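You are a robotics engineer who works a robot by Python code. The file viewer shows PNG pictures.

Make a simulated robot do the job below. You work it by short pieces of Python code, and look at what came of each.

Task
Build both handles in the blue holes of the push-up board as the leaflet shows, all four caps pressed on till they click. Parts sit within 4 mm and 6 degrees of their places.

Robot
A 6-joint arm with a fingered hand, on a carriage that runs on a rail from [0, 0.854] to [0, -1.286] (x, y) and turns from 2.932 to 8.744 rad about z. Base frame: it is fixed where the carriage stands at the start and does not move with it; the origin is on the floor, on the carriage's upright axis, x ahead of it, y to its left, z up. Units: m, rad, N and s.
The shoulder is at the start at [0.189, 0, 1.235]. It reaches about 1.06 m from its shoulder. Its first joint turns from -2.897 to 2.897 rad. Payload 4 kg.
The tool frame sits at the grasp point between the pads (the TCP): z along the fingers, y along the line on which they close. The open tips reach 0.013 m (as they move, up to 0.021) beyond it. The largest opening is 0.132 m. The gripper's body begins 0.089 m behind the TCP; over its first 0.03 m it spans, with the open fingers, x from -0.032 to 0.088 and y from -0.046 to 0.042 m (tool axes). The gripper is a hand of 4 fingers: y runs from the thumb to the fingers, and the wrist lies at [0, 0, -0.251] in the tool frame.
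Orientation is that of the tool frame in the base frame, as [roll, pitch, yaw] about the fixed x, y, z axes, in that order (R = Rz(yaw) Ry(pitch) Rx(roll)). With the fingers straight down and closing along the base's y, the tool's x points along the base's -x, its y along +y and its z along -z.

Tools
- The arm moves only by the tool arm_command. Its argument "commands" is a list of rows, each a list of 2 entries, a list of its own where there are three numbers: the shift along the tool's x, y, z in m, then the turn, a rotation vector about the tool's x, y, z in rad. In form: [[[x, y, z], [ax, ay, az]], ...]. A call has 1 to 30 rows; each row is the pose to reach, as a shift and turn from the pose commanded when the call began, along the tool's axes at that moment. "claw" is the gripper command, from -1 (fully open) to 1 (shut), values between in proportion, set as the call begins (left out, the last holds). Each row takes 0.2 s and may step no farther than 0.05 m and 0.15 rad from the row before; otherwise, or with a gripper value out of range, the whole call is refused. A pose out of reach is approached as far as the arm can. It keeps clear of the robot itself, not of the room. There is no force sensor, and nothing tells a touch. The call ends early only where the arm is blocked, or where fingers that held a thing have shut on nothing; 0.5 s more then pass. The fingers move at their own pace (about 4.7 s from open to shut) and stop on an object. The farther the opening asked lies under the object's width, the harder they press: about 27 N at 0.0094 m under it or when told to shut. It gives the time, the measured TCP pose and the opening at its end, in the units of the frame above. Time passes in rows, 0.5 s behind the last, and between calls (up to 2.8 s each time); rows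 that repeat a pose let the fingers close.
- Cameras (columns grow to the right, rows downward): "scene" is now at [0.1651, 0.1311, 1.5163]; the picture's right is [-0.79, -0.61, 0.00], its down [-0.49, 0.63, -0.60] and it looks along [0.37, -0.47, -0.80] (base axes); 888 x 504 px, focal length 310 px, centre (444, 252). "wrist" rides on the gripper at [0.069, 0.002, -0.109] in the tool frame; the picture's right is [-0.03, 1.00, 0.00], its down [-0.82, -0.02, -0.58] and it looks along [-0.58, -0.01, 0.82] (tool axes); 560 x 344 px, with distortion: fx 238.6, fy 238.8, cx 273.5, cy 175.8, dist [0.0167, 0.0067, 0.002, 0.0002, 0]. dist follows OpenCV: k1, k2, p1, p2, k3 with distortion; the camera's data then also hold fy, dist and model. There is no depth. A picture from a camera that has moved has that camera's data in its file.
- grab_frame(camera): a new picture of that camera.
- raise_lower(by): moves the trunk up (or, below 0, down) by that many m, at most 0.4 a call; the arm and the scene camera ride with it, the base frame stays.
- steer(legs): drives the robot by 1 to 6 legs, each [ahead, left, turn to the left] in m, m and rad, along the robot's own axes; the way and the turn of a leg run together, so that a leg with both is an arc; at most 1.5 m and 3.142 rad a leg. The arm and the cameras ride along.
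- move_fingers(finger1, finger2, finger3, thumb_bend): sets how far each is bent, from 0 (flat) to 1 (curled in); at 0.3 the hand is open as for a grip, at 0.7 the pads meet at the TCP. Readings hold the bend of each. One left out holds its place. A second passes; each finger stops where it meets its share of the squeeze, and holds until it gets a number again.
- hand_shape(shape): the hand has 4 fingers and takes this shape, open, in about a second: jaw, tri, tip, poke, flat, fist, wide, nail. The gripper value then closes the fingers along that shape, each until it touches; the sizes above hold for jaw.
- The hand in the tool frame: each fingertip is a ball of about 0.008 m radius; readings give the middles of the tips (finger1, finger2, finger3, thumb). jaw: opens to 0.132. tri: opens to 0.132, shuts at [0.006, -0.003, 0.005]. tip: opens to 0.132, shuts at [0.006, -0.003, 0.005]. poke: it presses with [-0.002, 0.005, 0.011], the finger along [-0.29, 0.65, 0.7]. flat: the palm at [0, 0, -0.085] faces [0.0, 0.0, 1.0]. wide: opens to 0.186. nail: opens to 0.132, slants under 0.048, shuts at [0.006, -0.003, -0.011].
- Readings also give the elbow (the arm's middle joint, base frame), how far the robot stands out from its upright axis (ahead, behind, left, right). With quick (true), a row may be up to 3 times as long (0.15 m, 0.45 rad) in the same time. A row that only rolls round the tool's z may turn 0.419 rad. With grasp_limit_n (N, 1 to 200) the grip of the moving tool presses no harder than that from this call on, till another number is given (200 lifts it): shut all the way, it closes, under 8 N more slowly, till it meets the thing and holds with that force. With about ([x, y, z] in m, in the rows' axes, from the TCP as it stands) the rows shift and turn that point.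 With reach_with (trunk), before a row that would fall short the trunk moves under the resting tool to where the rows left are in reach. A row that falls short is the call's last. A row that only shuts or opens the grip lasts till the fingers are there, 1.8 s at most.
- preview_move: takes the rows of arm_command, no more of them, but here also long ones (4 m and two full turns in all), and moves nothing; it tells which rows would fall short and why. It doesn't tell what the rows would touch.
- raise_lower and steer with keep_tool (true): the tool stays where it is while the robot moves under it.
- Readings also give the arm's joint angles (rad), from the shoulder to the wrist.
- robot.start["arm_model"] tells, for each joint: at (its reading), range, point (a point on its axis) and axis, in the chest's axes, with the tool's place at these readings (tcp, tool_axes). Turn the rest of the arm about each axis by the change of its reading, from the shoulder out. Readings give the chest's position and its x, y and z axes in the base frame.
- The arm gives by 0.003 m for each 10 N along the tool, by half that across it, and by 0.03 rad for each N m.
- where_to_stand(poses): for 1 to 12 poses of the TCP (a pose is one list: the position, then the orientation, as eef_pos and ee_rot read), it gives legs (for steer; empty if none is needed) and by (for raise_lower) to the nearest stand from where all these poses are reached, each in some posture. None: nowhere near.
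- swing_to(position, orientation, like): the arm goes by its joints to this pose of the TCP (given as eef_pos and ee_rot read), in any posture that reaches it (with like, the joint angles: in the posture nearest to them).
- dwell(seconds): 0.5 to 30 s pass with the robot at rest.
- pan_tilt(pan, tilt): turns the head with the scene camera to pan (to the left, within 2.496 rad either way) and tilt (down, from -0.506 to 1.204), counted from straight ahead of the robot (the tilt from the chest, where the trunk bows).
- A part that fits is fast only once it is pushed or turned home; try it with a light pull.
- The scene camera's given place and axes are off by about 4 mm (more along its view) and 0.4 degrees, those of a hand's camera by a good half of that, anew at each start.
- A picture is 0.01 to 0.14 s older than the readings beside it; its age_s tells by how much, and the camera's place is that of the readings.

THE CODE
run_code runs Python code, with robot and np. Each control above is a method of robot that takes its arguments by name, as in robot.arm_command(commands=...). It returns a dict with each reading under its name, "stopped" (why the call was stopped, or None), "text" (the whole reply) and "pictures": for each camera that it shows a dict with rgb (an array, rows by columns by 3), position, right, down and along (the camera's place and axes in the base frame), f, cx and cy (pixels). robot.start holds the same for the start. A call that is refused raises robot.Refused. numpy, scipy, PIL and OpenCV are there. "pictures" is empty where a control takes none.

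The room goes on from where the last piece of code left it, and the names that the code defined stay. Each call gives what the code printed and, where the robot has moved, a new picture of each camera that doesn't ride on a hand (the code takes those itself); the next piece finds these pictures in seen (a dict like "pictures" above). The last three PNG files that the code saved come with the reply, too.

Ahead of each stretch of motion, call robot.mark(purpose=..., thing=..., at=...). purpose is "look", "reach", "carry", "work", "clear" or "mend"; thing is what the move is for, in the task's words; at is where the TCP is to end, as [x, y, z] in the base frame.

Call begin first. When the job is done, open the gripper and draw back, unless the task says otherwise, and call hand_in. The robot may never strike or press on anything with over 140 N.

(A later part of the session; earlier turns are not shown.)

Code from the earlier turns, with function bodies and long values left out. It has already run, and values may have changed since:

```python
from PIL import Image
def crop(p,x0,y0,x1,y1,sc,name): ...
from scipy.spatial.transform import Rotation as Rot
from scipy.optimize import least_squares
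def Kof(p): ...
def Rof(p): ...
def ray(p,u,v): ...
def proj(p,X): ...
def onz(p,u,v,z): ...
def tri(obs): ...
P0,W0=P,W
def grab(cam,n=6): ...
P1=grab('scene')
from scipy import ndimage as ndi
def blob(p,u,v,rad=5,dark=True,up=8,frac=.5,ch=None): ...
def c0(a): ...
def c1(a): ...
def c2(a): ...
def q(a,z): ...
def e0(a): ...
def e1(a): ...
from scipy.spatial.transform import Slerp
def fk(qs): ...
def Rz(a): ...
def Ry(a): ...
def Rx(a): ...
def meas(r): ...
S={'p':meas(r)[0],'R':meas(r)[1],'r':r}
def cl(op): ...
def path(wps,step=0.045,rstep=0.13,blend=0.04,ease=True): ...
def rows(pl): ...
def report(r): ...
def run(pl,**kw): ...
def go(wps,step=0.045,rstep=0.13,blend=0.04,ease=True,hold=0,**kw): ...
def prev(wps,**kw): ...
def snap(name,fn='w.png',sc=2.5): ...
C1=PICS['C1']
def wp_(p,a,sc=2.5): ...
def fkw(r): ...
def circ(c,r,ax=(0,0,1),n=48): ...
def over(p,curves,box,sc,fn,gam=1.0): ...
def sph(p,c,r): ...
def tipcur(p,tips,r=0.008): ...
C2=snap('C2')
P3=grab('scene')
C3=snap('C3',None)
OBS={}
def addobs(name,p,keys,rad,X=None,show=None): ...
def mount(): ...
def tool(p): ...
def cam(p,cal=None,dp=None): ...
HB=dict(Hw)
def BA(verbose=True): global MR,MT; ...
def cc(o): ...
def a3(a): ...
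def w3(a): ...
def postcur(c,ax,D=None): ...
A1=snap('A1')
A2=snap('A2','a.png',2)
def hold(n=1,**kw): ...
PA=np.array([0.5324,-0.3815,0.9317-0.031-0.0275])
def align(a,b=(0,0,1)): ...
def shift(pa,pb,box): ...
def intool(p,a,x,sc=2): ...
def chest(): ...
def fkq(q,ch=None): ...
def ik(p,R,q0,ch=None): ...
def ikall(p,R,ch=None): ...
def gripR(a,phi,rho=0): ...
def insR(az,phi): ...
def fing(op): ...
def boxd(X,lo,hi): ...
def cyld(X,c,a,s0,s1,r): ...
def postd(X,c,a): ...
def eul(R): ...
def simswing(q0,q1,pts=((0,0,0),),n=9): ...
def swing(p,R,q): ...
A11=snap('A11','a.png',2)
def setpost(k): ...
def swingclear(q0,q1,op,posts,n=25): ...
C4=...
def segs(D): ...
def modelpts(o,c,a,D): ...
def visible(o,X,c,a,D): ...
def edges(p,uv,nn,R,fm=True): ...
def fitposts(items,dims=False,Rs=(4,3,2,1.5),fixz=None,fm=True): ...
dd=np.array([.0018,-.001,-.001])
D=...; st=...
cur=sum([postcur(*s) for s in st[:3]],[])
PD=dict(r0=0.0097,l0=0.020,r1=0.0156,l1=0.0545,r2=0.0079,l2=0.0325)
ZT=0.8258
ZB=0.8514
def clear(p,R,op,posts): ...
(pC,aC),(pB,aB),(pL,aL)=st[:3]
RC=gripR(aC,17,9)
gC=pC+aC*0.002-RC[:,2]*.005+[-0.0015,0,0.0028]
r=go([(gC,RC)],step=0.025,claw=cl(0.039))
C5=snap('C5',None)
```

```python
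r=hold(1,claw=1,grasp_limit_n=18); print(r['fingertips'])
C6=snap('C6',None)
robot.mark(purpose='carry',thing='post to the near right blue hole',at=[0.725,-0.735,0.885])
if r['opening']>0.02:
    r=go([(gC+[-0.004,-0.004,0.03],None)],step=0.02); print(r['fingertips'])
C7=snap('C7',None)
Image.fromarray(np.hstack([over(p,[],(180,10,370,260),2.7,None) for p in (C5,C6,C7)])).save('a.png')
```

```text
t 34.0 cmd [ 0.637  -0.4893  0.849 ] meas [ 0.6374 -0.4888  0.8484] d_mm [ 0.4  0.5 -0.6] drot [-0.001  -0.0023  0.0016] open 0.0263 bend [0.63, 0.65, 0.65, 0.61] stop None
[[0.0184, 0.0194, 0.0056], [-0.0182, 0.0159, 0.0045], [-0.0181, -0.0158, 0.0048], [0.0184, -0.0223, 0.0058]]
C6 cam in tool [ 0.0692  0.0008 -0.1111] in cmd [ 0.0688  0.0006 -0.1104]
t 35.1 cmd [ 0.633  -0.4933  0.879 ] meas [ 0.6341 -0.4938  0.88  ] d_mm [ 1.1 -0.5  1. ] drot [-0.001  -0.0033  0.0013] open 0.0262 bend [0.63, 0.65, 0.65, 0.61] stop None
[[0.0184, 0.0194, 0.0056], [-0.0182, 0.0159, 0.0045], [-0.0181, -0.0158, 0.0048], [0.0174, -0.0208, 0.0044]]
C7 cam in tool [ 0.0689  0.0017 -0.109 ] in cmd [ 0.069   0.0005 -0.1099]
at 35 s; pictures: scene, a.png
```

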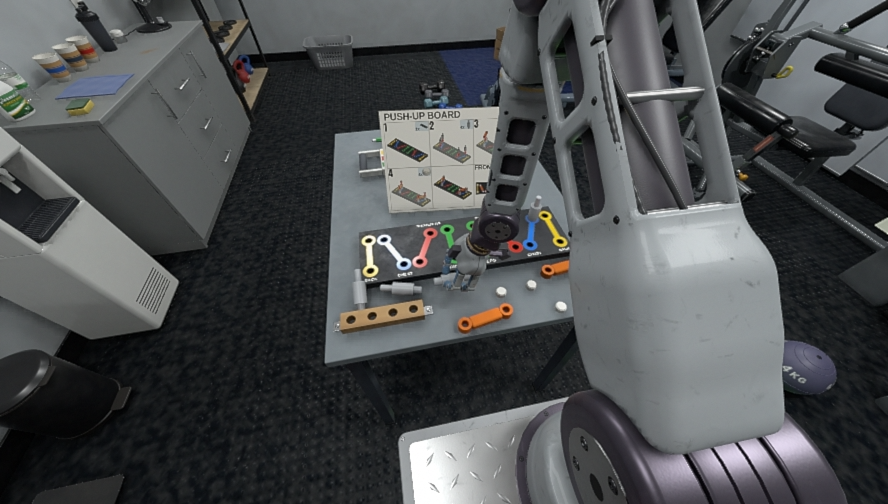

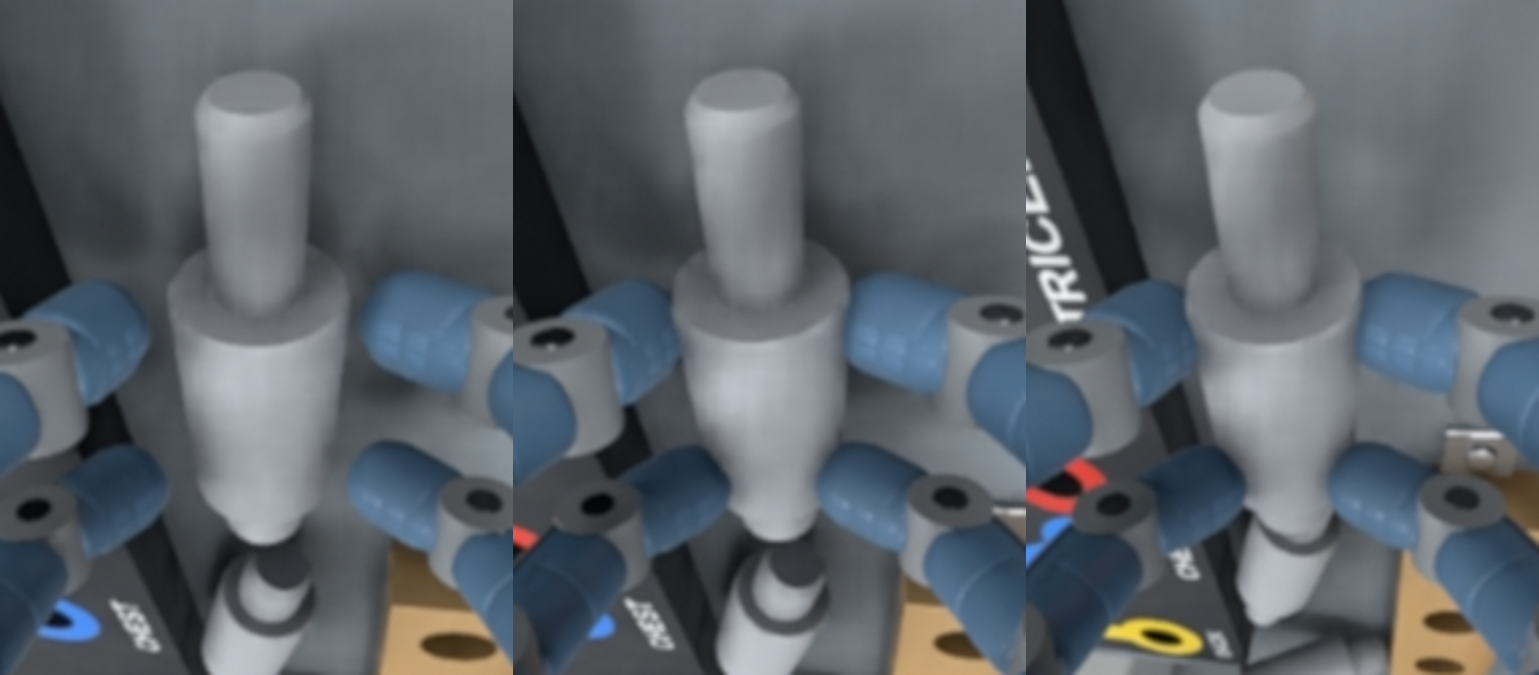

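```python
def inhand(p,G0,extra=(),Rs=(5,3,2,1.5)):
    c=cam(p); st,_=fitposts([(c['tcp']+c['R']@G0['c'],c['R']@G0['a'],[c]+list(extra))],Rs=Rs); pc,pa=st[0]
    G={'c':c['R'].T@(pc-c['tcp']),'a':c['R'].T@pa}; G['b']=G['c']-G['a']*(PD['l1']/2+PD['l0']); return G,pc,pa
c=cam(C5); G0={'c':c['R'].T@(pC-c['tcp']),'a':c['R'].T@aC}; print(G0)
G5,_,_=inhand(C5,G0); print(G5)
G,pc,pa=inhand(C7,{'c':G5['c']+[0,-.001,0],'a':G5['a']+[0,-.035,0]}); print(G)
over(cam(C7),postcur(pc,pa),(180,10,370,260),3.5,'a.png')
def inspose(G,hole,az,h,phi=17):
    R=insR(az,phi); R=align(R@G['a'])@R; return np.r_[hole[:2],ZB+h]-R@G['b'],R
pI,RI=inspose(G,HB['b2N'],-90,0.03); qI,e=ik(pI,RI,[-.1,1.2,0,1.7,-1.4,1.25,-1.8]); print(pI,qI,e)
simswing(S['r']['joint angles'],qI,pts=((0,0,0),G['b'],G['c']+G['a']*.06,(0,0,-.251)),n=11)
```

```text
{'c': array([-0.0009, -0.0005,  0.008 ]), 'a': array([ 0.9564,  0.003 , -0.2922])}
n [80] med 0.245
{'c': array([-0.0004, -0.0001,  0.0065]), 'a': array([ 0.9542, -0.0019, -0.299 ]), 'b': array([-0.0455, -0.    ,  0.0206])}
n [54] med 0.203
{'c': array([-0.001 , -0.0013,  0.0086]), 'a': array([ 0.9643, -0.041 , -0.2617]), 'b': array([-0.0465,  0.0006,  0.021 ])}
[ 0.7235 -0.7319  0.9318] [-0.1222  1.1917  0.      1.7141 -1.4053  1.338  -1.7693] 4.440892098500626e-16
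0.0 [array([ 0.635, -0.493,  0.879]), array([ 0.639, -0.443,  0.873]), array([ 0.636, -0.55 ,  0.87 ]), array([ 0.591, -0.564,  1.116])] [ 0.17  0.28 -0.94]
0.1 [array([ 0.639, -0.524,  0.858]), array([ 0.642, -0.475,  0.844]), array([ 0.64 , -0.582,  0.858]), array([ 0.607, -0.558,  1.105])] [ 0.13  0.13 -0.98]
0.2 [array([ 0.644, -0.556,  0.844]), array([ 0.646, -0.51 ,  0.822]), array([ 0.646, -0.613,  0.852]), array([ 0.622, -0.552,  1.094])] [ 0.09 -0.02 -1.  ]
0.3 [array([ 0.65 , -0.589,  0.835]), array([ 0.651, -0.547,  0.806]), array([ 0.653, -0.644,  0.852]), array([ 0.636, -0.545,  1.082])] [ 0.06 -0.17 -0.98]
0.4 [array([ 0.659, -0.62 ,  0.833]), array([ 0.659, -0.583,  0.798]), array([ 0.662, -0.672,  0.859]), array([ 0.65 , -0.538,  1.07 ])] [ 0.03 -0.33 -0.94]
0.5 [array([ 0.669, -0.65 ,  0.837]), array([ 0.668, -0.619,  0.797]), array([ 0.672, -0.697,  0.871]), array([ 0.664, -0.531,  1.058])] [ 0.02 -0.47 -0.88]
0.6 [array([ 0.679, -0.676,  0.847]), array([ 0.678, -0.652,  0.802]), array([ 0.683, -0.717,  0.888]), array([ 0.676, -0.524,  1.046])] [ 0.01 -0.61 -0.79]
0.7 [array([ 0.691, -0.698,  0.862]), array([ 0.69 , -0.682,  0.814]), array([ 0.695, -0.732,  0.909]), array([ 0.689, -0.516,  1.034])] [ 0.01 -0.73 -0.68]
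0.8 [array([ 0.702, -0.716,  0.882]), array([ 0.702, -0.707,  0.832]), array([ 0.706, -0.741,  0.933]), array([ 0.7  , -0.507,  1.022])] [ 0.01 -0.83 -0.56]
0.9 [array([ 0.713, -0.727,  0.906]), array([ 0.714, -0.727,  0.855]), array([ 0.716, -0.744,  0.96 ]), array([ 0.711, -0.499,  1.01 ])] [ 0.01 -0.91 -0.42]
1.0 [array([ 0.723, -0.732,  0.932]), array([ 0.725, -0.74 ,  0.881]), array([ 0.725, -0.74 ,  0.989]), array([ 0.721, -0.49 ,  0.997])] [ 0.01 -0.97 -0.26]
at 35 s; pictures: a.png
```

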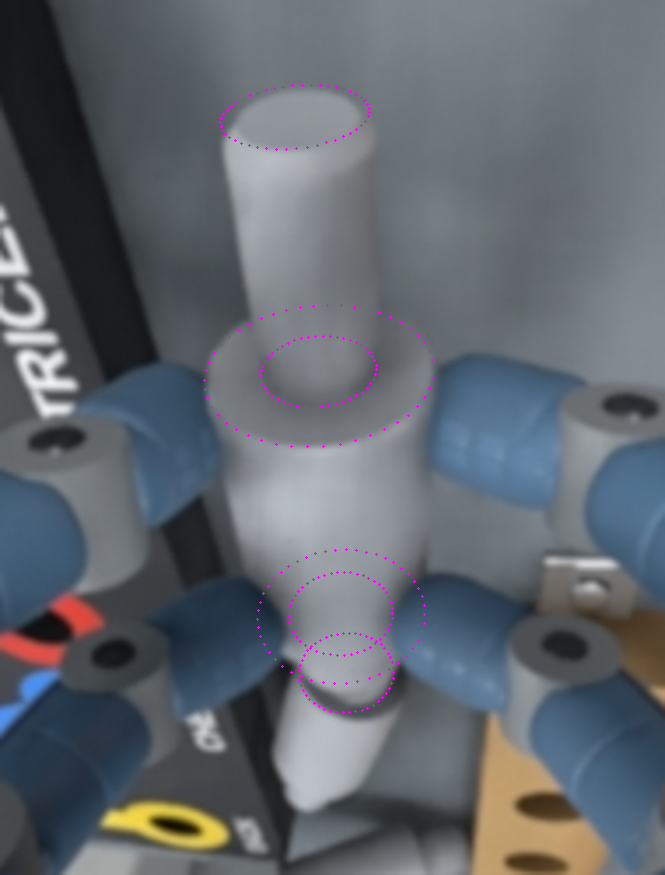

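```python
def jpath(wps,q1,step=0.04,rstep=0.125,wf=lambda t:t):
    # TCP on a Bezier through wps; wrist joints go linearly from now to q1
    from scipy.special import comb
    q0,_=ik(S['p'],S['R'],S['r']['joint angles']); q1=np.array(q1); B=np.array([S['p']]+[np.array(w,float) for w in wps]); m=len(B)-1
    ts=np.linspace(0,1,81); ps=[];Rs=[];qs=[]; q=q0.copy()
    for t in ts:
        p=sum(comb(m,i)*t**i*(1-t)**(m-i)*B[i] for i in range(m+1)); q[4:]=q0[4:]+(q1[4:]-q0[4:])*wf(t)
        def f(x): q[[0,1,3]]=x; return fkq(q)[0]-p
        q[[0,1,3]]=least_squares(f,q[[0,1,3]].copy(),method='lm').x
        u,_,vt=np.linalg.svd(fkq(q)[1]); ps.append(p);Rs.append(u@vt);qs.append(q.copy())
    ps=np.array(ps); qs=np.array(qs); RR=Rot.from_matrix(Rs)
    L=np.maximum.reduce([np.linalg.norm(np.diff(ps,axis=0),axis=1)/step,(RR[:-1].inv()*RR[1:]).magnitude()/rstep,abs(np.diff(qs,axis=0)).max(1)/.25]); s=np.r_[0,np.cumsum(L)]
    n=int(np.ceil(s[-1]))
    while True:
        v=np.array([min(1,(i+1)/2.5,(n-i)/2.5) for i in range(n)])
        if v.sum()>=s[-1]: break
        n+=1
    tt=np.minimum(np.cumsum(v)/v.sum()*s[-1],s[-1]); sl=Slerp(s,RR)
    print('q range',qs.min(0),qs.max(0),'rows',n)
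    return [(np.array([np.interp(t,s,ps[:,k]) for k in range(3)]),sl(t).as_matrix()) for t in tt]
pl=jpath([[0.635,-0.51,0.95],[0.715,-0.71,0.97],pI],qI)
print(np.array([p+R@G['b'] for p,R in pl]))
t=robot.preview_move(commands=rows(pl))['text']; print(t)
if t.startswith('every row'):
    r=run(pl); print(r['joint angles'],r['fingertips'])
    C8=snap('C8','a.png'); P5=grab('scene'); P5['dp']=P1['dp']; c=cam(C8)
    over(cam(P5),postcur(c['tcp']+c['R']@G['c'],c['R']@G['a']),(470,170,590,270),9,'b.png');
```

```text
q range [-0.1308  0.6998  0.      1.7141 -1.4053 -0.311  -1.9113] [ 0.0245  1.1917  0.      2.2597 -1.2005  1.338  -1.7693] rows 15
[[ 0.6365 -0.4451  0.8764]
 [ 0.6369 -0.4527  0.8835]
 [ 0.6403 -0.4679  0.8911]
 [ 0.6464 -0.4884  0.8972]
 [ 0.6545 -0.513   0.9017]
 [ 0.6639 -0.5404  0.9046]
 [ 0.674  -0.5693  0.906 ]
 [ 0.6841 -0.5987  0.9061]
 [ 0.6938 -0.6277  0.905 ]
 [ 0.7028 -0.6554  0.9028]
 [ 0.7106 -0.6811  0.8994]
 [ 0.7171 -0.704   0.8949]
 [ 0.7218 -0.7231  0.8894]
 [ 0.7242 -0.7352  0.8842]
 [ 0.7249 -0.74    0.8814]]
every row is in reach
fingertips at the last pose, as now bent (base frame): [[0.703, -0.742, 0.947], [0.707, -0.732, 0.912], [0.74, -0.732, 0.914], [0.744, -0.741, 0.949]]
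t 38.6 cmd [ 0.7235 -0.7319  0.9318] meas [ 0.7226 -0.7314  0.9305] d_mm [-0.9  0.5 -1.3] drot [ 0.0016 -0.0006 -0.0058] open 0.0256 bend [0.63, 0.65, 0.65, 0.61] stop None
[-0.12, 1.194, 0.0, 1.712, -1.401, 1.335, -1.768] [[0.0184, 0.0194, 0.0056], [-0.0182, 0.0159, 0.0045], [-0.0181, -0.0158, 0.0048], [0.0174, -0.0208, 0.0044]]
C8 cam in tool [ 0.0703  0.0005 -0.1075] in cmd [ 0.0691  0.001  -0.1076]
at 39 s; pictures: scene, a.png, b.png
```

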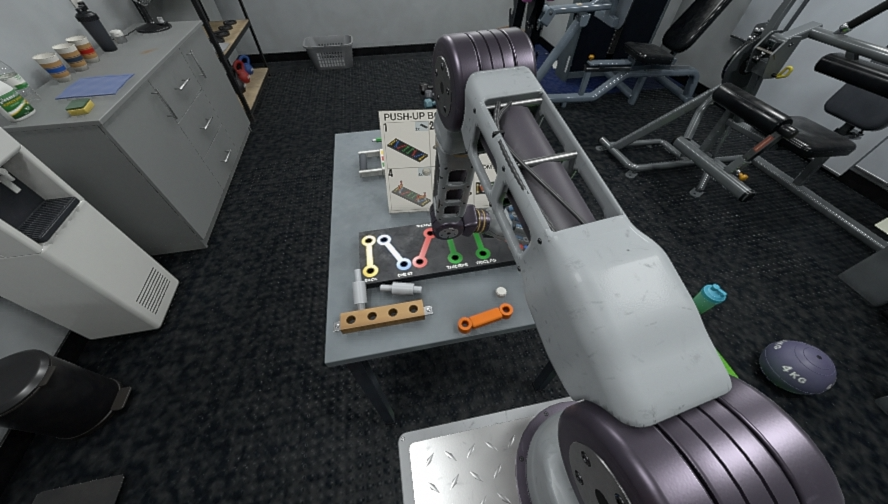

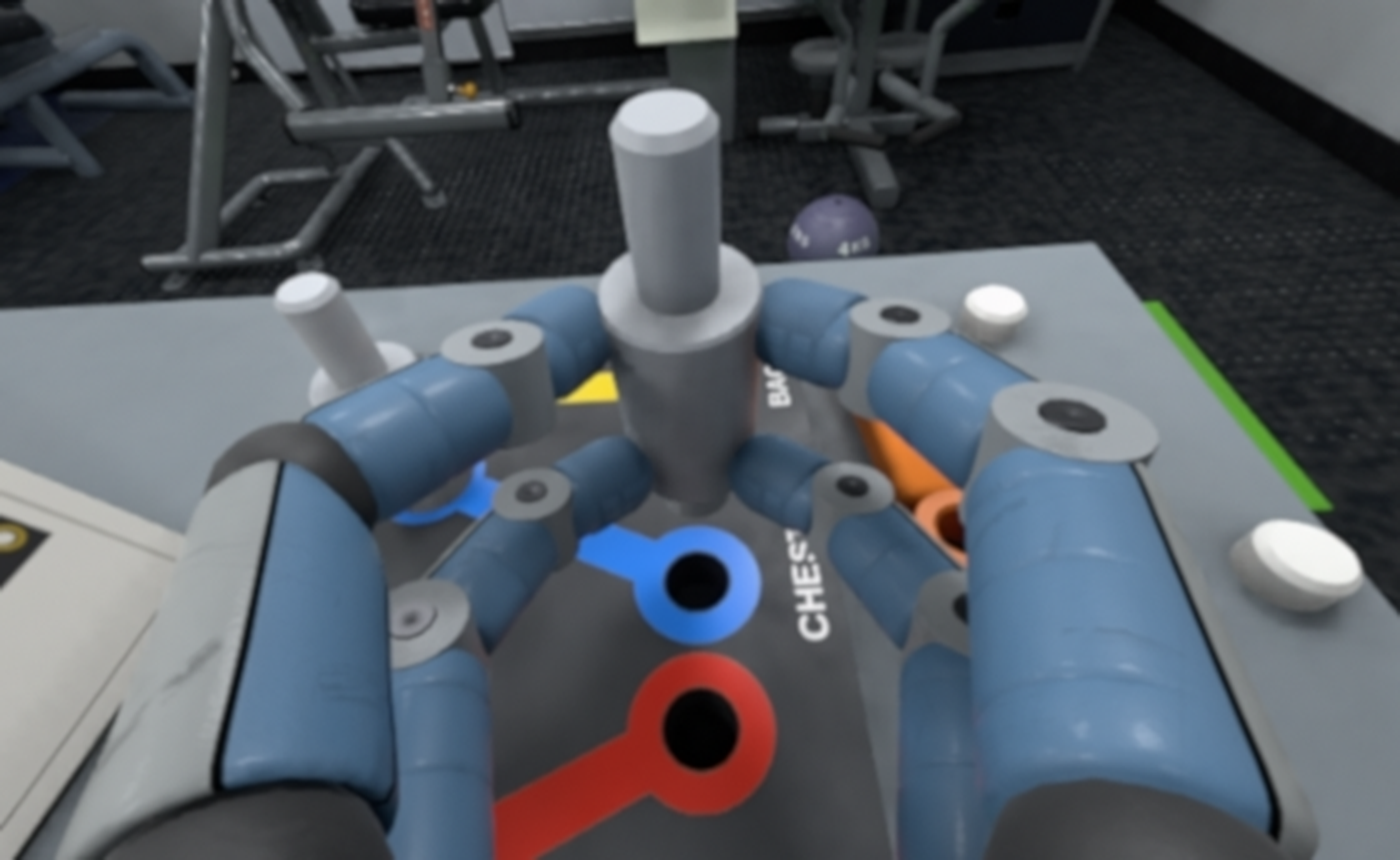

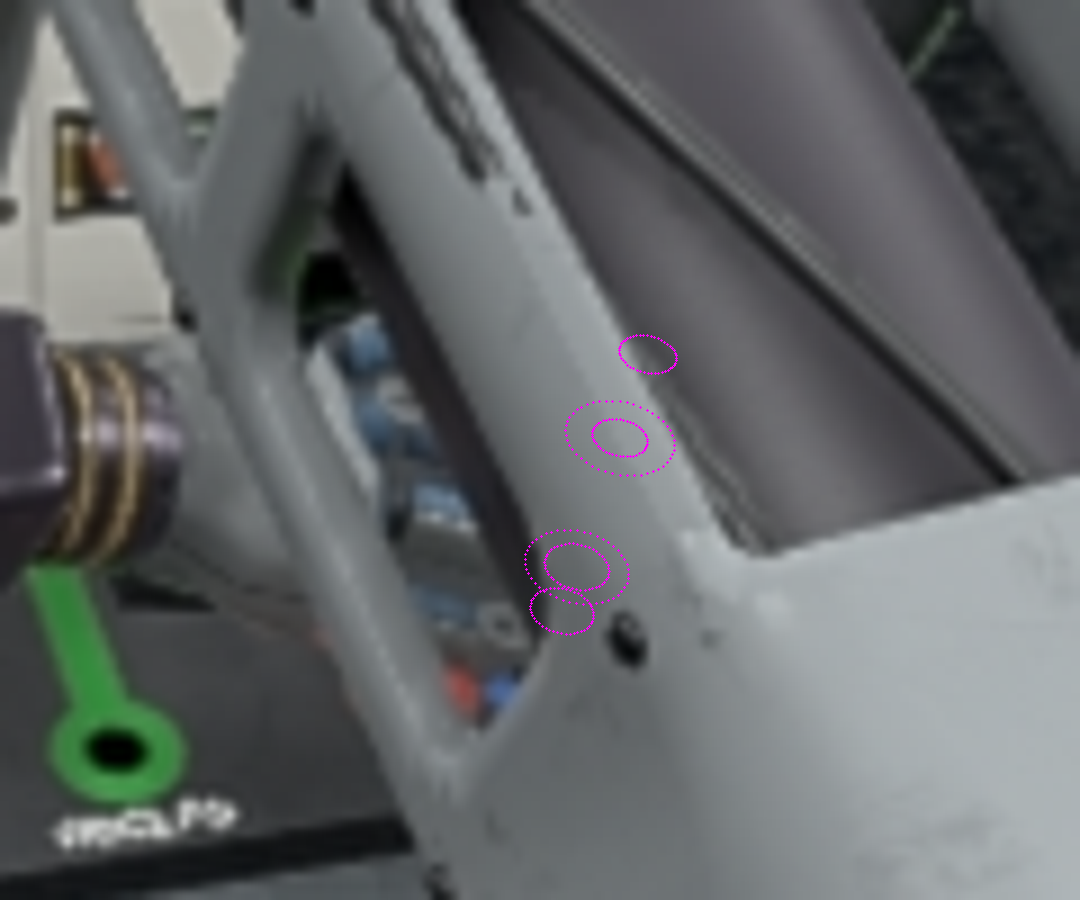

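```python
addobs('C8',C8,['b2N','r2N'],20); addobs('C5',C5,['g1N'],34); BA()
def modelpts(o,c,a,D):
    a=a/np.linalg.norm(a); w=o-c; w=w-a*(w@a); d=np.linalg.norm(w); e1=w/d; e2=np.cross(a,e1); X=[];T=[]; sg=segs(D)
    for (s0,s1,r),n in zip(sg,(6,12,10)):
        ca=r/d; sa=np.sqrt(1-ca*ca)
        for sgn in (1,-1):
            for s in np.linspace(s0+.003,s1-.003,n): X.append(c+a*s+r*(ca*e1+sgn*sa*e2));T.append(a)
    for s,r,n in [(sg[0][0]+.0015,sg[0][2],28),(sg[1][0],sg[1][2],28),(sg[1][1],sg[1][2],40),(sg[2][1],sg[2][2]-.0015,20)]:
        for t in np.linspace(0,2*np.pi,n,endpoint=False):
            X.append(c+a*s+r*(np.cos(t)*e1+np.sin(t)*e2));T.append(-np.sin(t)*e1+np.cos(t)*e2)
    return np.array(X),np.array(T)
P3['dp']=P1['dp']; C3['dp']=C2['dp']; ZB=HB['bN'][2]
st,D=fitposts([(pC,aC,[cam(p) for p in (C3,C4,C5,A1,A2)]),(pB,aB,[cam(p) for p in (C3,C4,C5,A1,A2)]),([0.5338,-0.3819,0.8725],[0,0,1],[cam(p) for p in (A1,A2)]),(cam(C8)['tcp']+cam(C8)['R']@G['c'],cam(C8)['R']@G['a'],[cam(C8)])],dims=True,Rs=(3,2,1.5)); print(st,D); PD=D
c=cam(C5); G0={'c':c['R'].T@(st[0][0]-c['tcp']),'a':c['R'].T@st[0][1]}; print(G0)
G5,pc5,pa5=inhand(C5,G0,Rs=(2,1.5,1.5)); print(G5)
G8,pc,pa=inhand(C8,{'c':G0['c']+[0,-.001,0],'a':G0['a']+[0,-.04,0]},Rs=(3,2,1.5)); print(G8,'pin',pc-pa*(PD['l1']/2+PD['l0']),pa)
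Image.fromarray(np.hstack([over(cam(C5),postcur(pc5,pa5),(230,25,320,265),4.4,None,.8),over(cam(C8),postcur(pc,pa)+[circ(HB['b2N'],.0105)],(230,25,320,265),4.4,None,.8),over(cam(C8),[],(230,25,320,265),4.4,None,.8)])).save('a.png')
```

```text
w [-0.0013  0.0001  0.0072 -0.0012 -0.0016  0.001 ] [0.0003 0.0003 0.0005 0.0009 0.0009 0.0007]
s [-0.0013  0.0004  0.006   0.0035 -0.0006 -0.0082] z 0.8455495637473734 0.0004845858468508837
P0 [-0.   0.1  0.   0.3 -0.1 -0.1] rms 0.14 max 0.71
P1 [ 0.1 -0.1 -0.  -0.4 -0.2  0.2] rms 0.05 max 0.11
W0 [ 0.1 -0.   0.1 -0.1 -0.3 -0.3] rms 0.06 max 0.19
W1 [ 0.   0.   0.1  0.2 -0.5  0.1] rms 0.07 max 0.14
C1 [-0.1  0.4 -0.2  0.3  0.3  0.4] rms 0.04 max 0.1
C2 [-0.2  0.1 -0.1 -0.1  0.1  0.3] rms 0.04 max 0.09
A1 [ 0.  -0.1  0.  -0.3 -0.  -0.1] rms 0.03 max 0.09
A2 [ 0.  -0.1  0.2  0.1 -0.3 -0.2] rms 0.06 max 0.09
A4 [-0.2 -0.1 -0.5  0.2  0.6 -0.2] rms 0.05 max 0.09
A5 [-0.2 -0.  -0.1 -0.1  0.1  0. ] rms 0.03 max 0.05
C4 [ 0.2 -0.1  0.3 -0.2 -0.4  0.3] rms 0.06 max 0.13
A11 [ 0.5 -0.2  0.2  0.1 -0.4 -0.6] rms 0.05 max 0.1
C8 [-0.1 -0.1  0.  -0.   0.1  0. ] rms 0.01 max 0.01
C5 [-0.1  0.2 -0.   0.   0.   0.1] rms 0.01 max 0.02
bN [ 0.7251 -0.3749  0.8455]
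bF [ 0.8249 -0.3285  0.8455]
b2N [ 0.725  -0.7386  0.8455]
b2F [ 0.8244 -0.7854  0.8455]
0.11002851396013398 0.10989892580011179 0.5446393812049936
n [103, 133, 93, 51, 32, 93, 92, 88, 103, 89, 103, 75, 42] med 0.354
[(array([ 0.6387, -0.485 ,  0.8363]), array([-0.0729, -0.9973, -0.0027])), (array([ 0.6519, -0.3643,  0.8364]), array([0.2649, 0.9643, 0.0004])), (array([ 0.5319, -0.3805,  0.8725]), array([-0.0025, -0.0035,  1.    ])), (array([ 0.7234, -0.7437,  0.9271]), array([-0.015 , -0.0008,  0.9999]))] {'r0': np.float64(0.009808336660046052), 'l0': np.float64(0.020199173689470794), 'r1': np.float64(0.015744308032709937), 'l1': np.float64(0.054021731601269156), 'r2': np.float64(0.007921416458889014), 'l2': np.float64(0.03235409320807245)}
{'c': array([-0.0001,  0.0009,  0.0129]), 'a': array([ 0.9572,  0.002 , -0.2894])}
n [109] med 0.185
{'c': array([-0.    ,  0.0013,  0.0129]), 'a': array([ 0.9567, -0.002 , -0.2911]), 'b': array([-0.0452,  0.0014,  0.0266])}
n [88] med 0.207
{'c': array([0.0011, 0.0001, 0.0134]), 'a': array([ 0.9403, -0.0316, -0.339 ]), 'b': array([-0.0433,  0.0016,  0.0294])} pin [ 0.7233 -0.7496  0.8813] [-0.0084  0.0789  0.9968]
at 39 s; pictures: a.png
```

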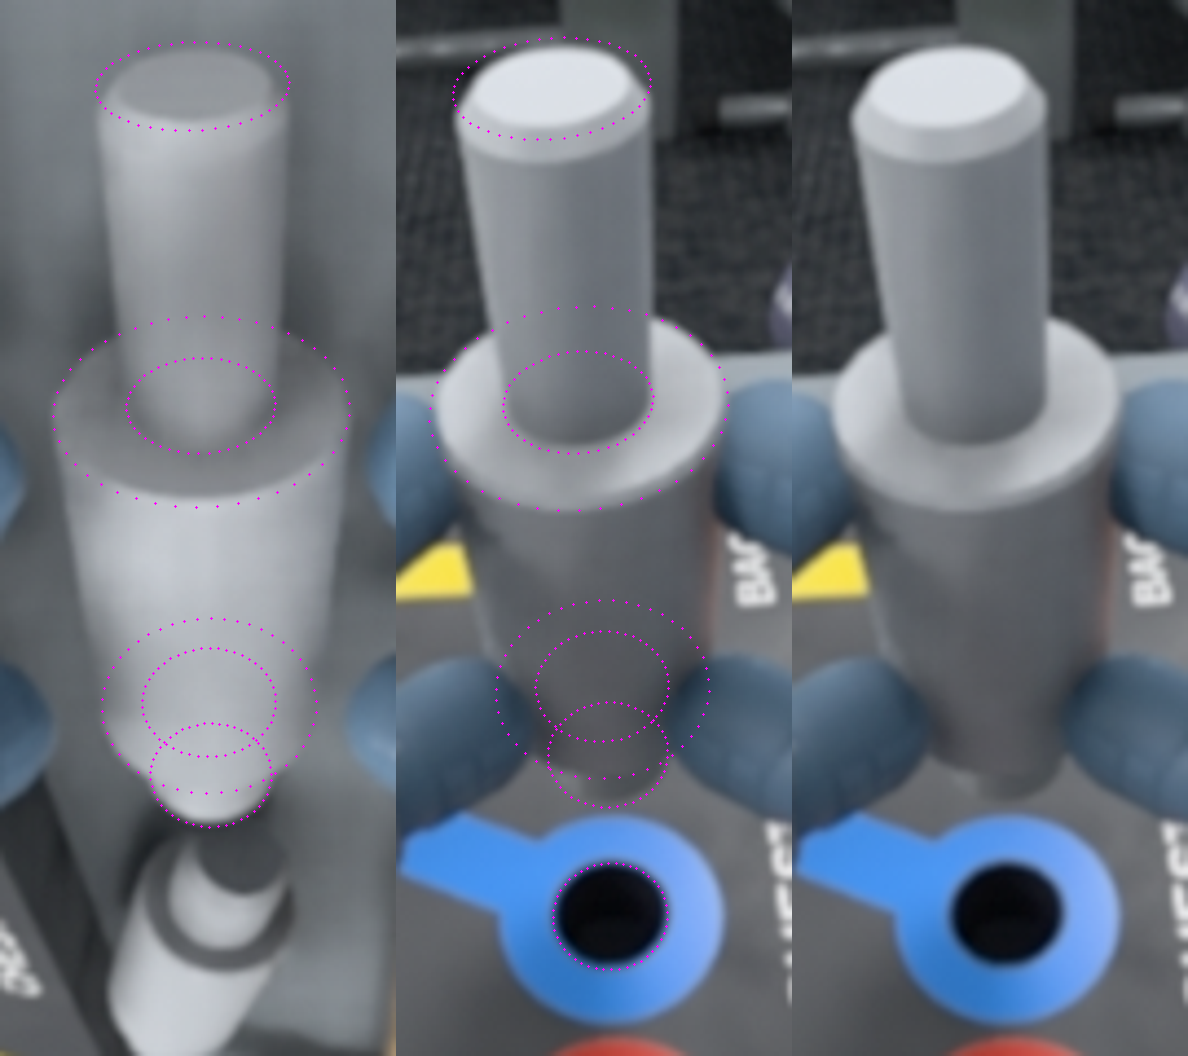

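```python
ZT=0.8205; (pB,aB)=st[1]
def clear(p,R,op,posts):
    F=fing(op); X=p+F[:,:3]@R.T
    ds={'table':X[:,2]-ZT,'board':boxd(X,[.679,-.857,.8],[.870,-.257,ZB]),'rack':boxd(X,[.566,-.407,.8],[.607,-.205,.8445])}
    for k,(c,a) in posts.items(): ds[k]=postd(X,c,a)
    return {k:[round(float((d-F[:,3])[F[:,4]==i].min()*1e3),1) for i in range(4)] for k,d in ds.items()}
def corr(p,G,hole,h):
    # commanded pose that makes the post upright with its pin h above the hole, keeping the present command error
    c=cam(p); dR=align(c['R']@G['a']); Rn=dR@c['R']; pn=np.r_[hole[:2],ZB+h]-Rn@G['b']
    return S['p']+pn-c['tcp'],dR@S['R']
G=G8; pn,Rn=corr(C8,G,HB['b2N'],0.007); print(pn-S['p'])
r=go([(pn,Rn)],step=0.02,rstep=.06); C9=snap('C9',None); print(r['fingertips'])
addobs('C9',C9,['r2N'],24); BA(False)
G,pc,pa=inhand(C9,G,Rs=(3,2,1.5)); print(G,'pin',pc-pa*(PD['l1']/2+PD['l0']),pa)
Image.fromarray(np.hstack([over(cam(C9),postcur(pc,pa)+[circ(HB['b2N'],.0105)],(220,25,330,265),4.4,None,.8),over(cam(C9),[],(220,145,330,265),8.8,None,.8)])).save('a.png')
```

```text
[ 0.0021  0.007  -0.0276]
t 39.7 cmd [ 0.7256 -0.7249  0.9042] meas [ 0.7257 -0.7251  0.9041] d_mm [ 0.1 -0.2 -0.1] drot [ 0.0013  0.0014 -0.0007] open 0.0256 bend [0.63, 0.65, 0.65, 0.61] stop None
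C9 cam in tool [ 0.0699  0.0005 -0.1094] in cmd [ 0.0701  0.0003 -0.1091]
[[0.0184, 0.0194, 0.0056], [-0.0182, 0.0159, 0.0045], [-0.0181, -0.0158, 0.0048], [0.0174, -0.0208, 0.0044]]
w [-0.0013 -0.      0.0069 -0.0011 -0.0015  0.0011] [0.0003 0.0003 0.0004 0.0009 0.0009 0.0007]
s [-0.0011  0.0002  0.0058  0.0036 -0.0006 -0.008 ] z 0.845876788823614 0.0004553572249991026
bN [ 0.7251 -0.375   0.8459]
bF [ 0.8248 -0.3286  0.8459]
b2N [ 0.7248 -0.7387  0.8459]
b2F [ 0.8243 -0.7856  0.8459]
0.11004101386198131 0.10998386155275024 0.5446000382918624
n [74] med 0.178
{'c': array([ 0.0009, -0.0002,  0.0126]), 'a': array([ 0.9458, -0.0307, -0.3234]), 'b': array([-0.0438,  0.0013,  0.0279])} pin [ 0.7268 -0.7363  0.8536] [-0.0012 -0.0173  0.9998]
at 40 s; pictures: scene, a.png
```

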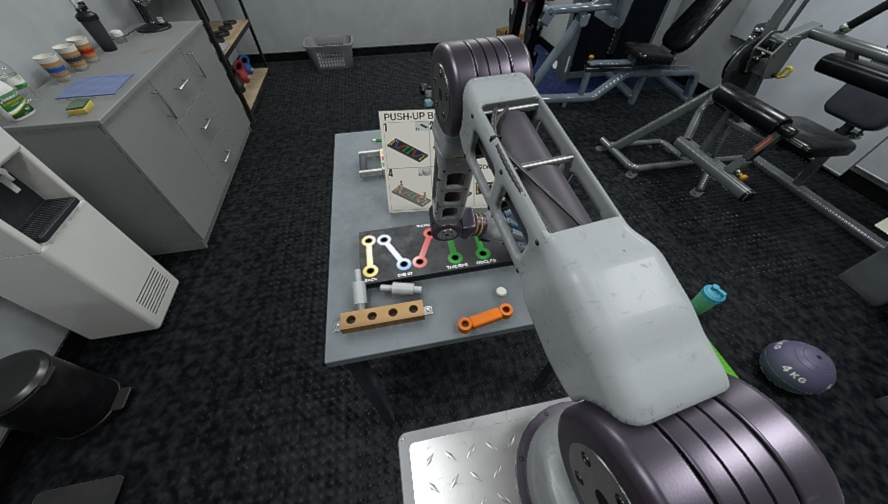

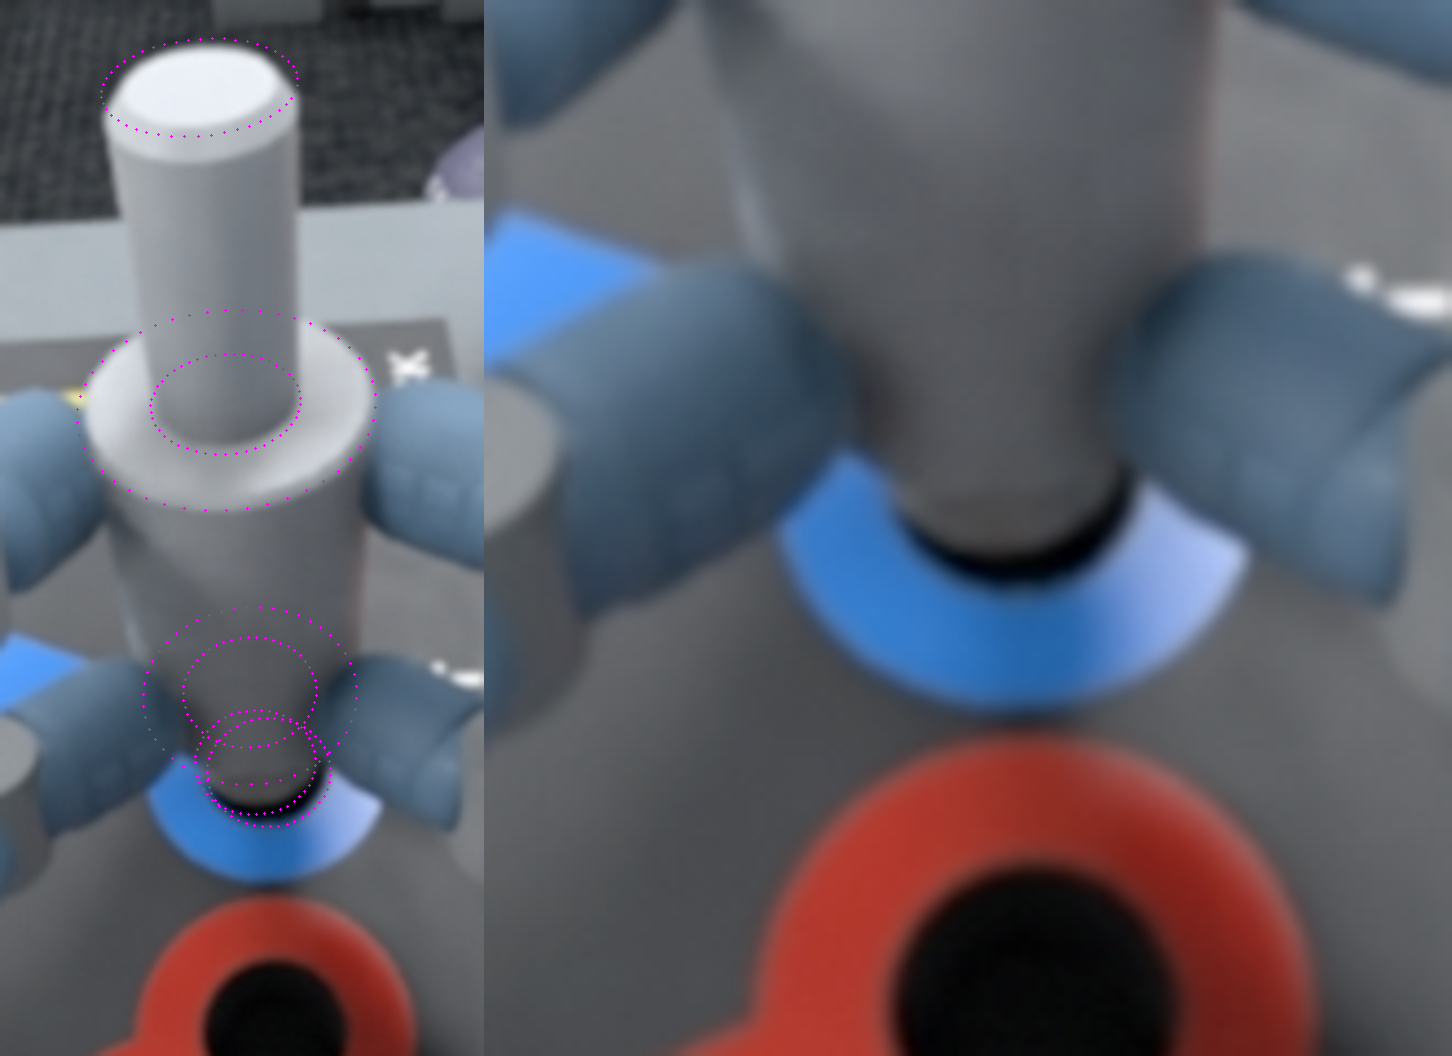

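```python
print(C9['dp'],OBS['C9'],C8['dp'],OBS['C8'])
def ringfit(c,X0,radii=(0.0105,0.021),Rs=(4,2.5,1.5),fitr=False):
    X0=np.array(X0,float); radii=np.array(radii,float); t=np.linspace(0,2*np.pi,60,endpoint=False); U=np.c_[np.cos(t),np.sin(t),0*t]; T=np.c_[-np.sin(t),np.cos(t),0*t]
    for R in Rs:
        X=np.vstack([X0+U*r for r in radii]); uv=proj(c,X); tt=proj(c,X+np.vstack([T]*len(radii))*1e-4)-uv; tt/=np.linalg.norm(tt,axis=1)[:,None]; nn=np.c_[-tt[:,1],tt[:,0]]
        e,ok=edges(c,uv,nn,R,False)
        f=lambda x:np.r_[((proj(c,np.vstack([X0+[x[0],x[1],0]+U*(r+(x[2+i] if fitr else 0)) for i,r in enumerate(radii)]))-e)*nn).sum(1)[ok],x*10]
        s=least_squares(f,np.zeros(2+len(radii)),x_scale=1e-3,loss='cauchy',f_scale=.3); X0=X0+[s.x[0],s.x[1],0]; radii=radii+s.x[2:]*fitr
    return X0,radii,int((abs(s.fun)<.3).sum())
for p in (C8,C9):
    c=cam(p,dp=np.zeros(6))
    for k in ('b2N','r2N'): print(k,HB[k],ringfit(c,HB[k],fitr=True))
    print(c['tcp'],fkq(p['q'])[0])
c=cam(C9,dp=np.zeros(6))
over(c,postcur(c['tcp']+c['R']@G8['c'],c['R']@G8['a'])[:1]+[circ(HB['b2N'],.0105),circ(HB['r2N'],.0105)],(220,170,330,300),8,'a.png',.8);
```

```text
[ 0.0004  0.0003 -0.0001  0.0001 -0.0001 -0.0001] {'r2N': (np.float64(282.71889632034254), np.float64(259.30063989312634))} [-0.0004 -0.0005  0.0001 -0.0002  0.0002  0.0001] {'b2N': (np.float64(278.18876074869075), np.float64(232.39985937803064)), 'r2N': (np.float64(279.79226776391823), np.float64(291.4474604471367))}
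b2N [ 0.7248 -0.7387  0.8459] (array([ 0.7251, -0.7386,  0.8459]), array([0.0102, 0.0204]), 117)
r2N [ 0.7247 -0.6951  0.8459] (array([ 0.7251, -0.6952,  0.8459]), array([0.0103, 0.0204]), 113)
[ 0.723  -0.7326  0.9308] [ 0.7225 -0.7328  0.9299]
b2N [ 0.7248 -0.7387  0.8459] (array([ 0.7249, -0.7395,  0.8459]), array([0.0103, 0.0204]), 54)
r2N [ 0.7247 -0.6951  0.8459] (array([ 0.7249, -0.6961,  0.8459]), array([0.0104, 0.0204]), 111)
[ 0.7262 -0.7253  0.9044] [ 0.7263 -0.7244  0.9043]
at 40 s; pictures: a.png
```

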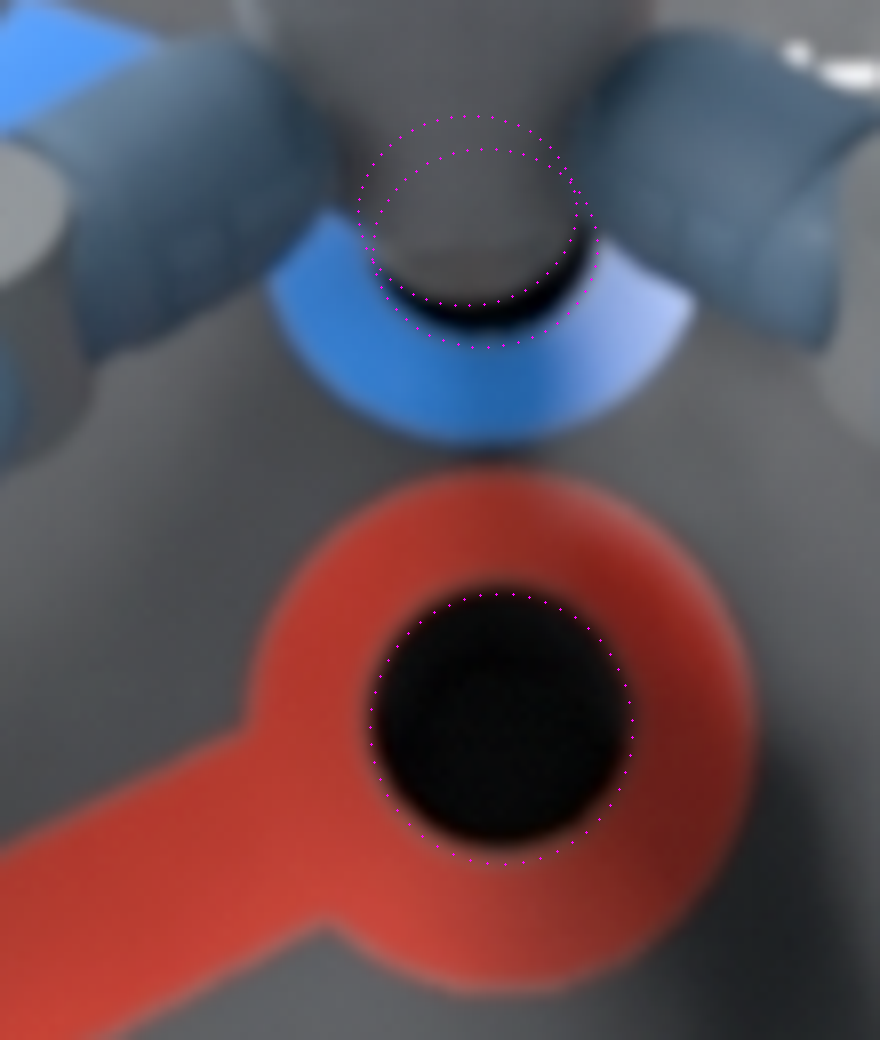

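```python
p=S['p']+[-0.0013,-0.0017,0]
r=run([(p+[0,0,-d],S['R']) for d in (0.002,0.007,0.012,0.017)]); C10=snap('C10',None); print(r['fingertips'],shift(C9,C10,(242,32,292,70)))
Image.fromarray(np.hstack([over(C9,[],(220,25,330,265),4,None,.8),over(C10,[],(220,25,330,265),4,None,.8)])).save('a.png')
```

```text
t 40.9 cmd [ 0.7243 -0.7266  0.8872] meas [ 0.7244 -0.7252  0.8867] d_mm [ 0.1  1.4 -0.5] drot [ 0.0024  0.0023 -0.0036] open 0.0256 bend [0.63, 0.65, 0.65, 0.61] stop None
C10 cam in tool [ 0.0705  0.0013 -0.1082] in cmd [ 0.0698  0.0007 -0.1091]
[[0.0184, 0.0194, 0.0056], [-0.0182, 0.0159, 0.0045], [-0.0181, -0.0158, 0.0048], [0.0174, -0.0208, 0.0044]] (-0.125, -0.25, 0.951)
at 41 s; pictures: scene, a.png
```

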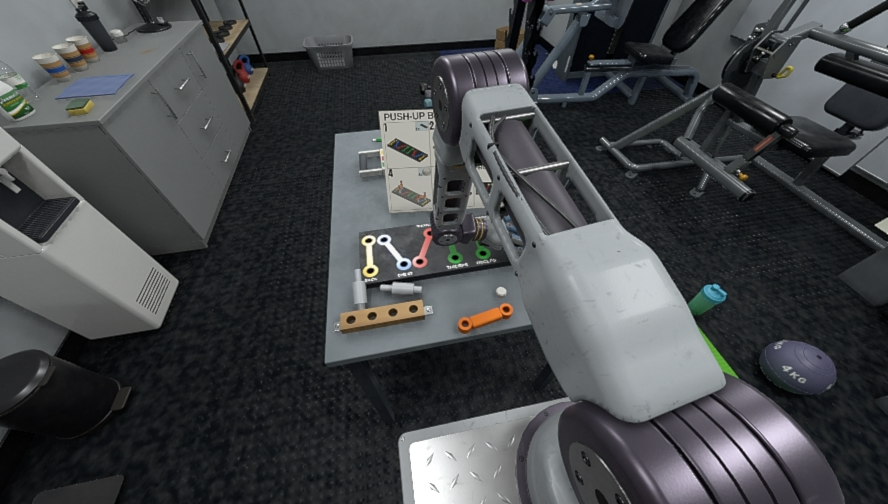

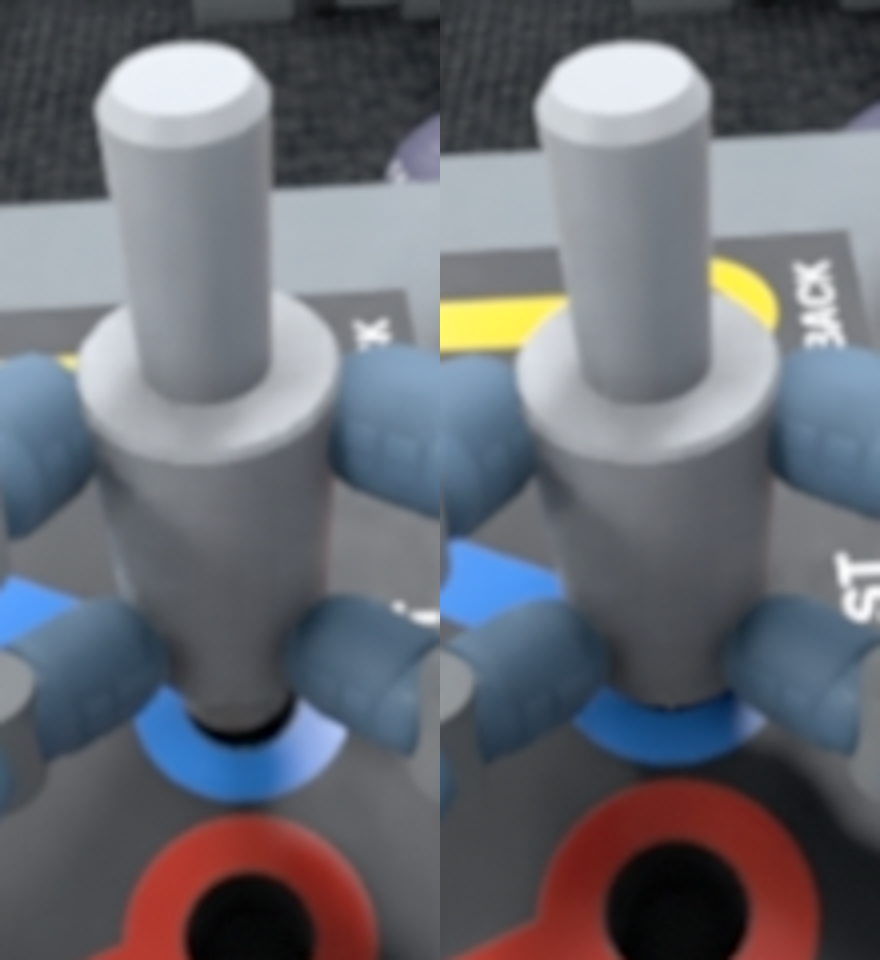

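```python
robot.mark(purpose='work',thing='press the post home',at=[0.724,-0.726,0.876])
p=S['p']+[0,0.0005,0]
r=run([(p+[0,0,-d],S['R']) for d in (0.006,0.011,0.0145)]); C11=snap('C11',None); print(r['fingertips'],shift(C9,C11,(242,32,292,70)))
Gx,pc,pa=inhand(C11,G,Rs=(4,3,2,1.5)); print(pc,pa,'shoulder z',pc[2]-PD['l1']/2)
Image.fromarray(np.hstack([over(C10,[],(220,15,330,265),4,None,.8),over(C11,[],(220,15,330,265),4,None,.8)])).save('a.png')
aB[2]=0
for rho,s,up,lat,op in [(-9,-.028,.011,0,.036),(-12,-.028,.011,-.001,.036),(-12,-.032,.011,-.001,.035),(-15,-.032,.012,-.001,.035)]:
    R=gripR(aB,17,rho); p=pB+aB*s-R[:,2]*.005+[lat,0,up]; print(rho,s,up,R[:,2],clear(p,R,op,{'B':(pB,aB)}),ikall(p,R))
```

```text
t 41.7 cmd [ 0.7243 -0.7261  0.8727] meas [ 0.7259 -0.7248  0.8773] d_mm [1.6 1.3 4.6] drot [-0.0058 -0.0003 -0.0022] open 0.0256 bend [0.63, 0.65, 0.66, 0.61] stop None
C11 cam in tool [ 0.0693  0.0032 -0.109 ] in cmd [ 0.0725  0.0014 -0.1122]
[[0.0184, 0.0194, 0.0056], [-0.0182, 0.0159, 0.0045], [-0.0175, -0.0156, 0.0056], [0.0194, -0.0216, 0.0036]] (0.375, -2.0, 0.925)
n [73] med 0.194
[ 0.7251 -0.7375  0.8746] [-0.0043  0.0003  1.    ] shoulder z 0.8475579659079968
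-9 -0.028 0.011 [ 0.0668 -0.3216 -0.9445] {'table': [17.8, 28.2, 20.1, 9.7], 'board': [-3.6, 10.8, 56.7, 46.0], 'rack': [59.6, 50.6, 0.1, 0.7], 'B': [4.3, 14.1, 11.1, 0.9]} ([array([-0.51,  0.97,  0.  ,  1.93, -0.77,  0.47,  1.53]), array([-0.51,  0.97,  0.  ,  1.93,  2.37, -0.47, -1.61])], 0.0)
-12 -0.028 0.011 [ 0.1143 -0.3346 -0.9354] {'table': [19.2, 29.5, 18.7, 8.4], 'board': [-2.2, 12.8, 57.7, 46.5], 'rack': [58.7, 49.5, -1.7, -1.4], 'B': [3.9, 13.8, 11.5, 1.3]} ([array([-0.53,  0.96,  0.  ,  1.96, -0.91,  0.46,  1.69]), array([-0.53,  0.96,  0.  ,  1.96,  2.23, -0.46, -1.45])], 0.0)
-12 -0.032 0.011 [ 0.1143 -0.3346 -0.9354] {'table': [19.1, 29.4, 18.8, 8.5], 'board': [-0.8, 14.0, 58.3, 47.0], 'rack': [57.1, 48.6, -2.0, -1.9], 'B': [3.4, 13.5, 11.2, 0.8]} ([array([-0.52,  0.96,  0.  ,  1.97, -0.92,  0.45,  1.7 ]), array([-0.52,  0.96,  0.  ,  1.97,  2.22, -0.45, -1.44])], 0.0)
-15 -0.032 0.012 [ 0.1612 -0.3475 -0.9237] {'table': [21.5, 31.6, 18.4, 8.3], 'board': [0.3, 15.7, 58.2, 46.5], 'rack': [57.2, 48.6, -2.4, -2.7], 'B': [4.4, 14.6, 11.0, 0.2]} ([array([-0.54,  0.96,  0.  ,  1.99, -1.06,  0.45,  1.87]), array([-0.54,  0.96,  0.  ,  1.99,  2.08, -0.45, -1.27])], 0.0)
at 42 s; pictures: scene, a.png
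```

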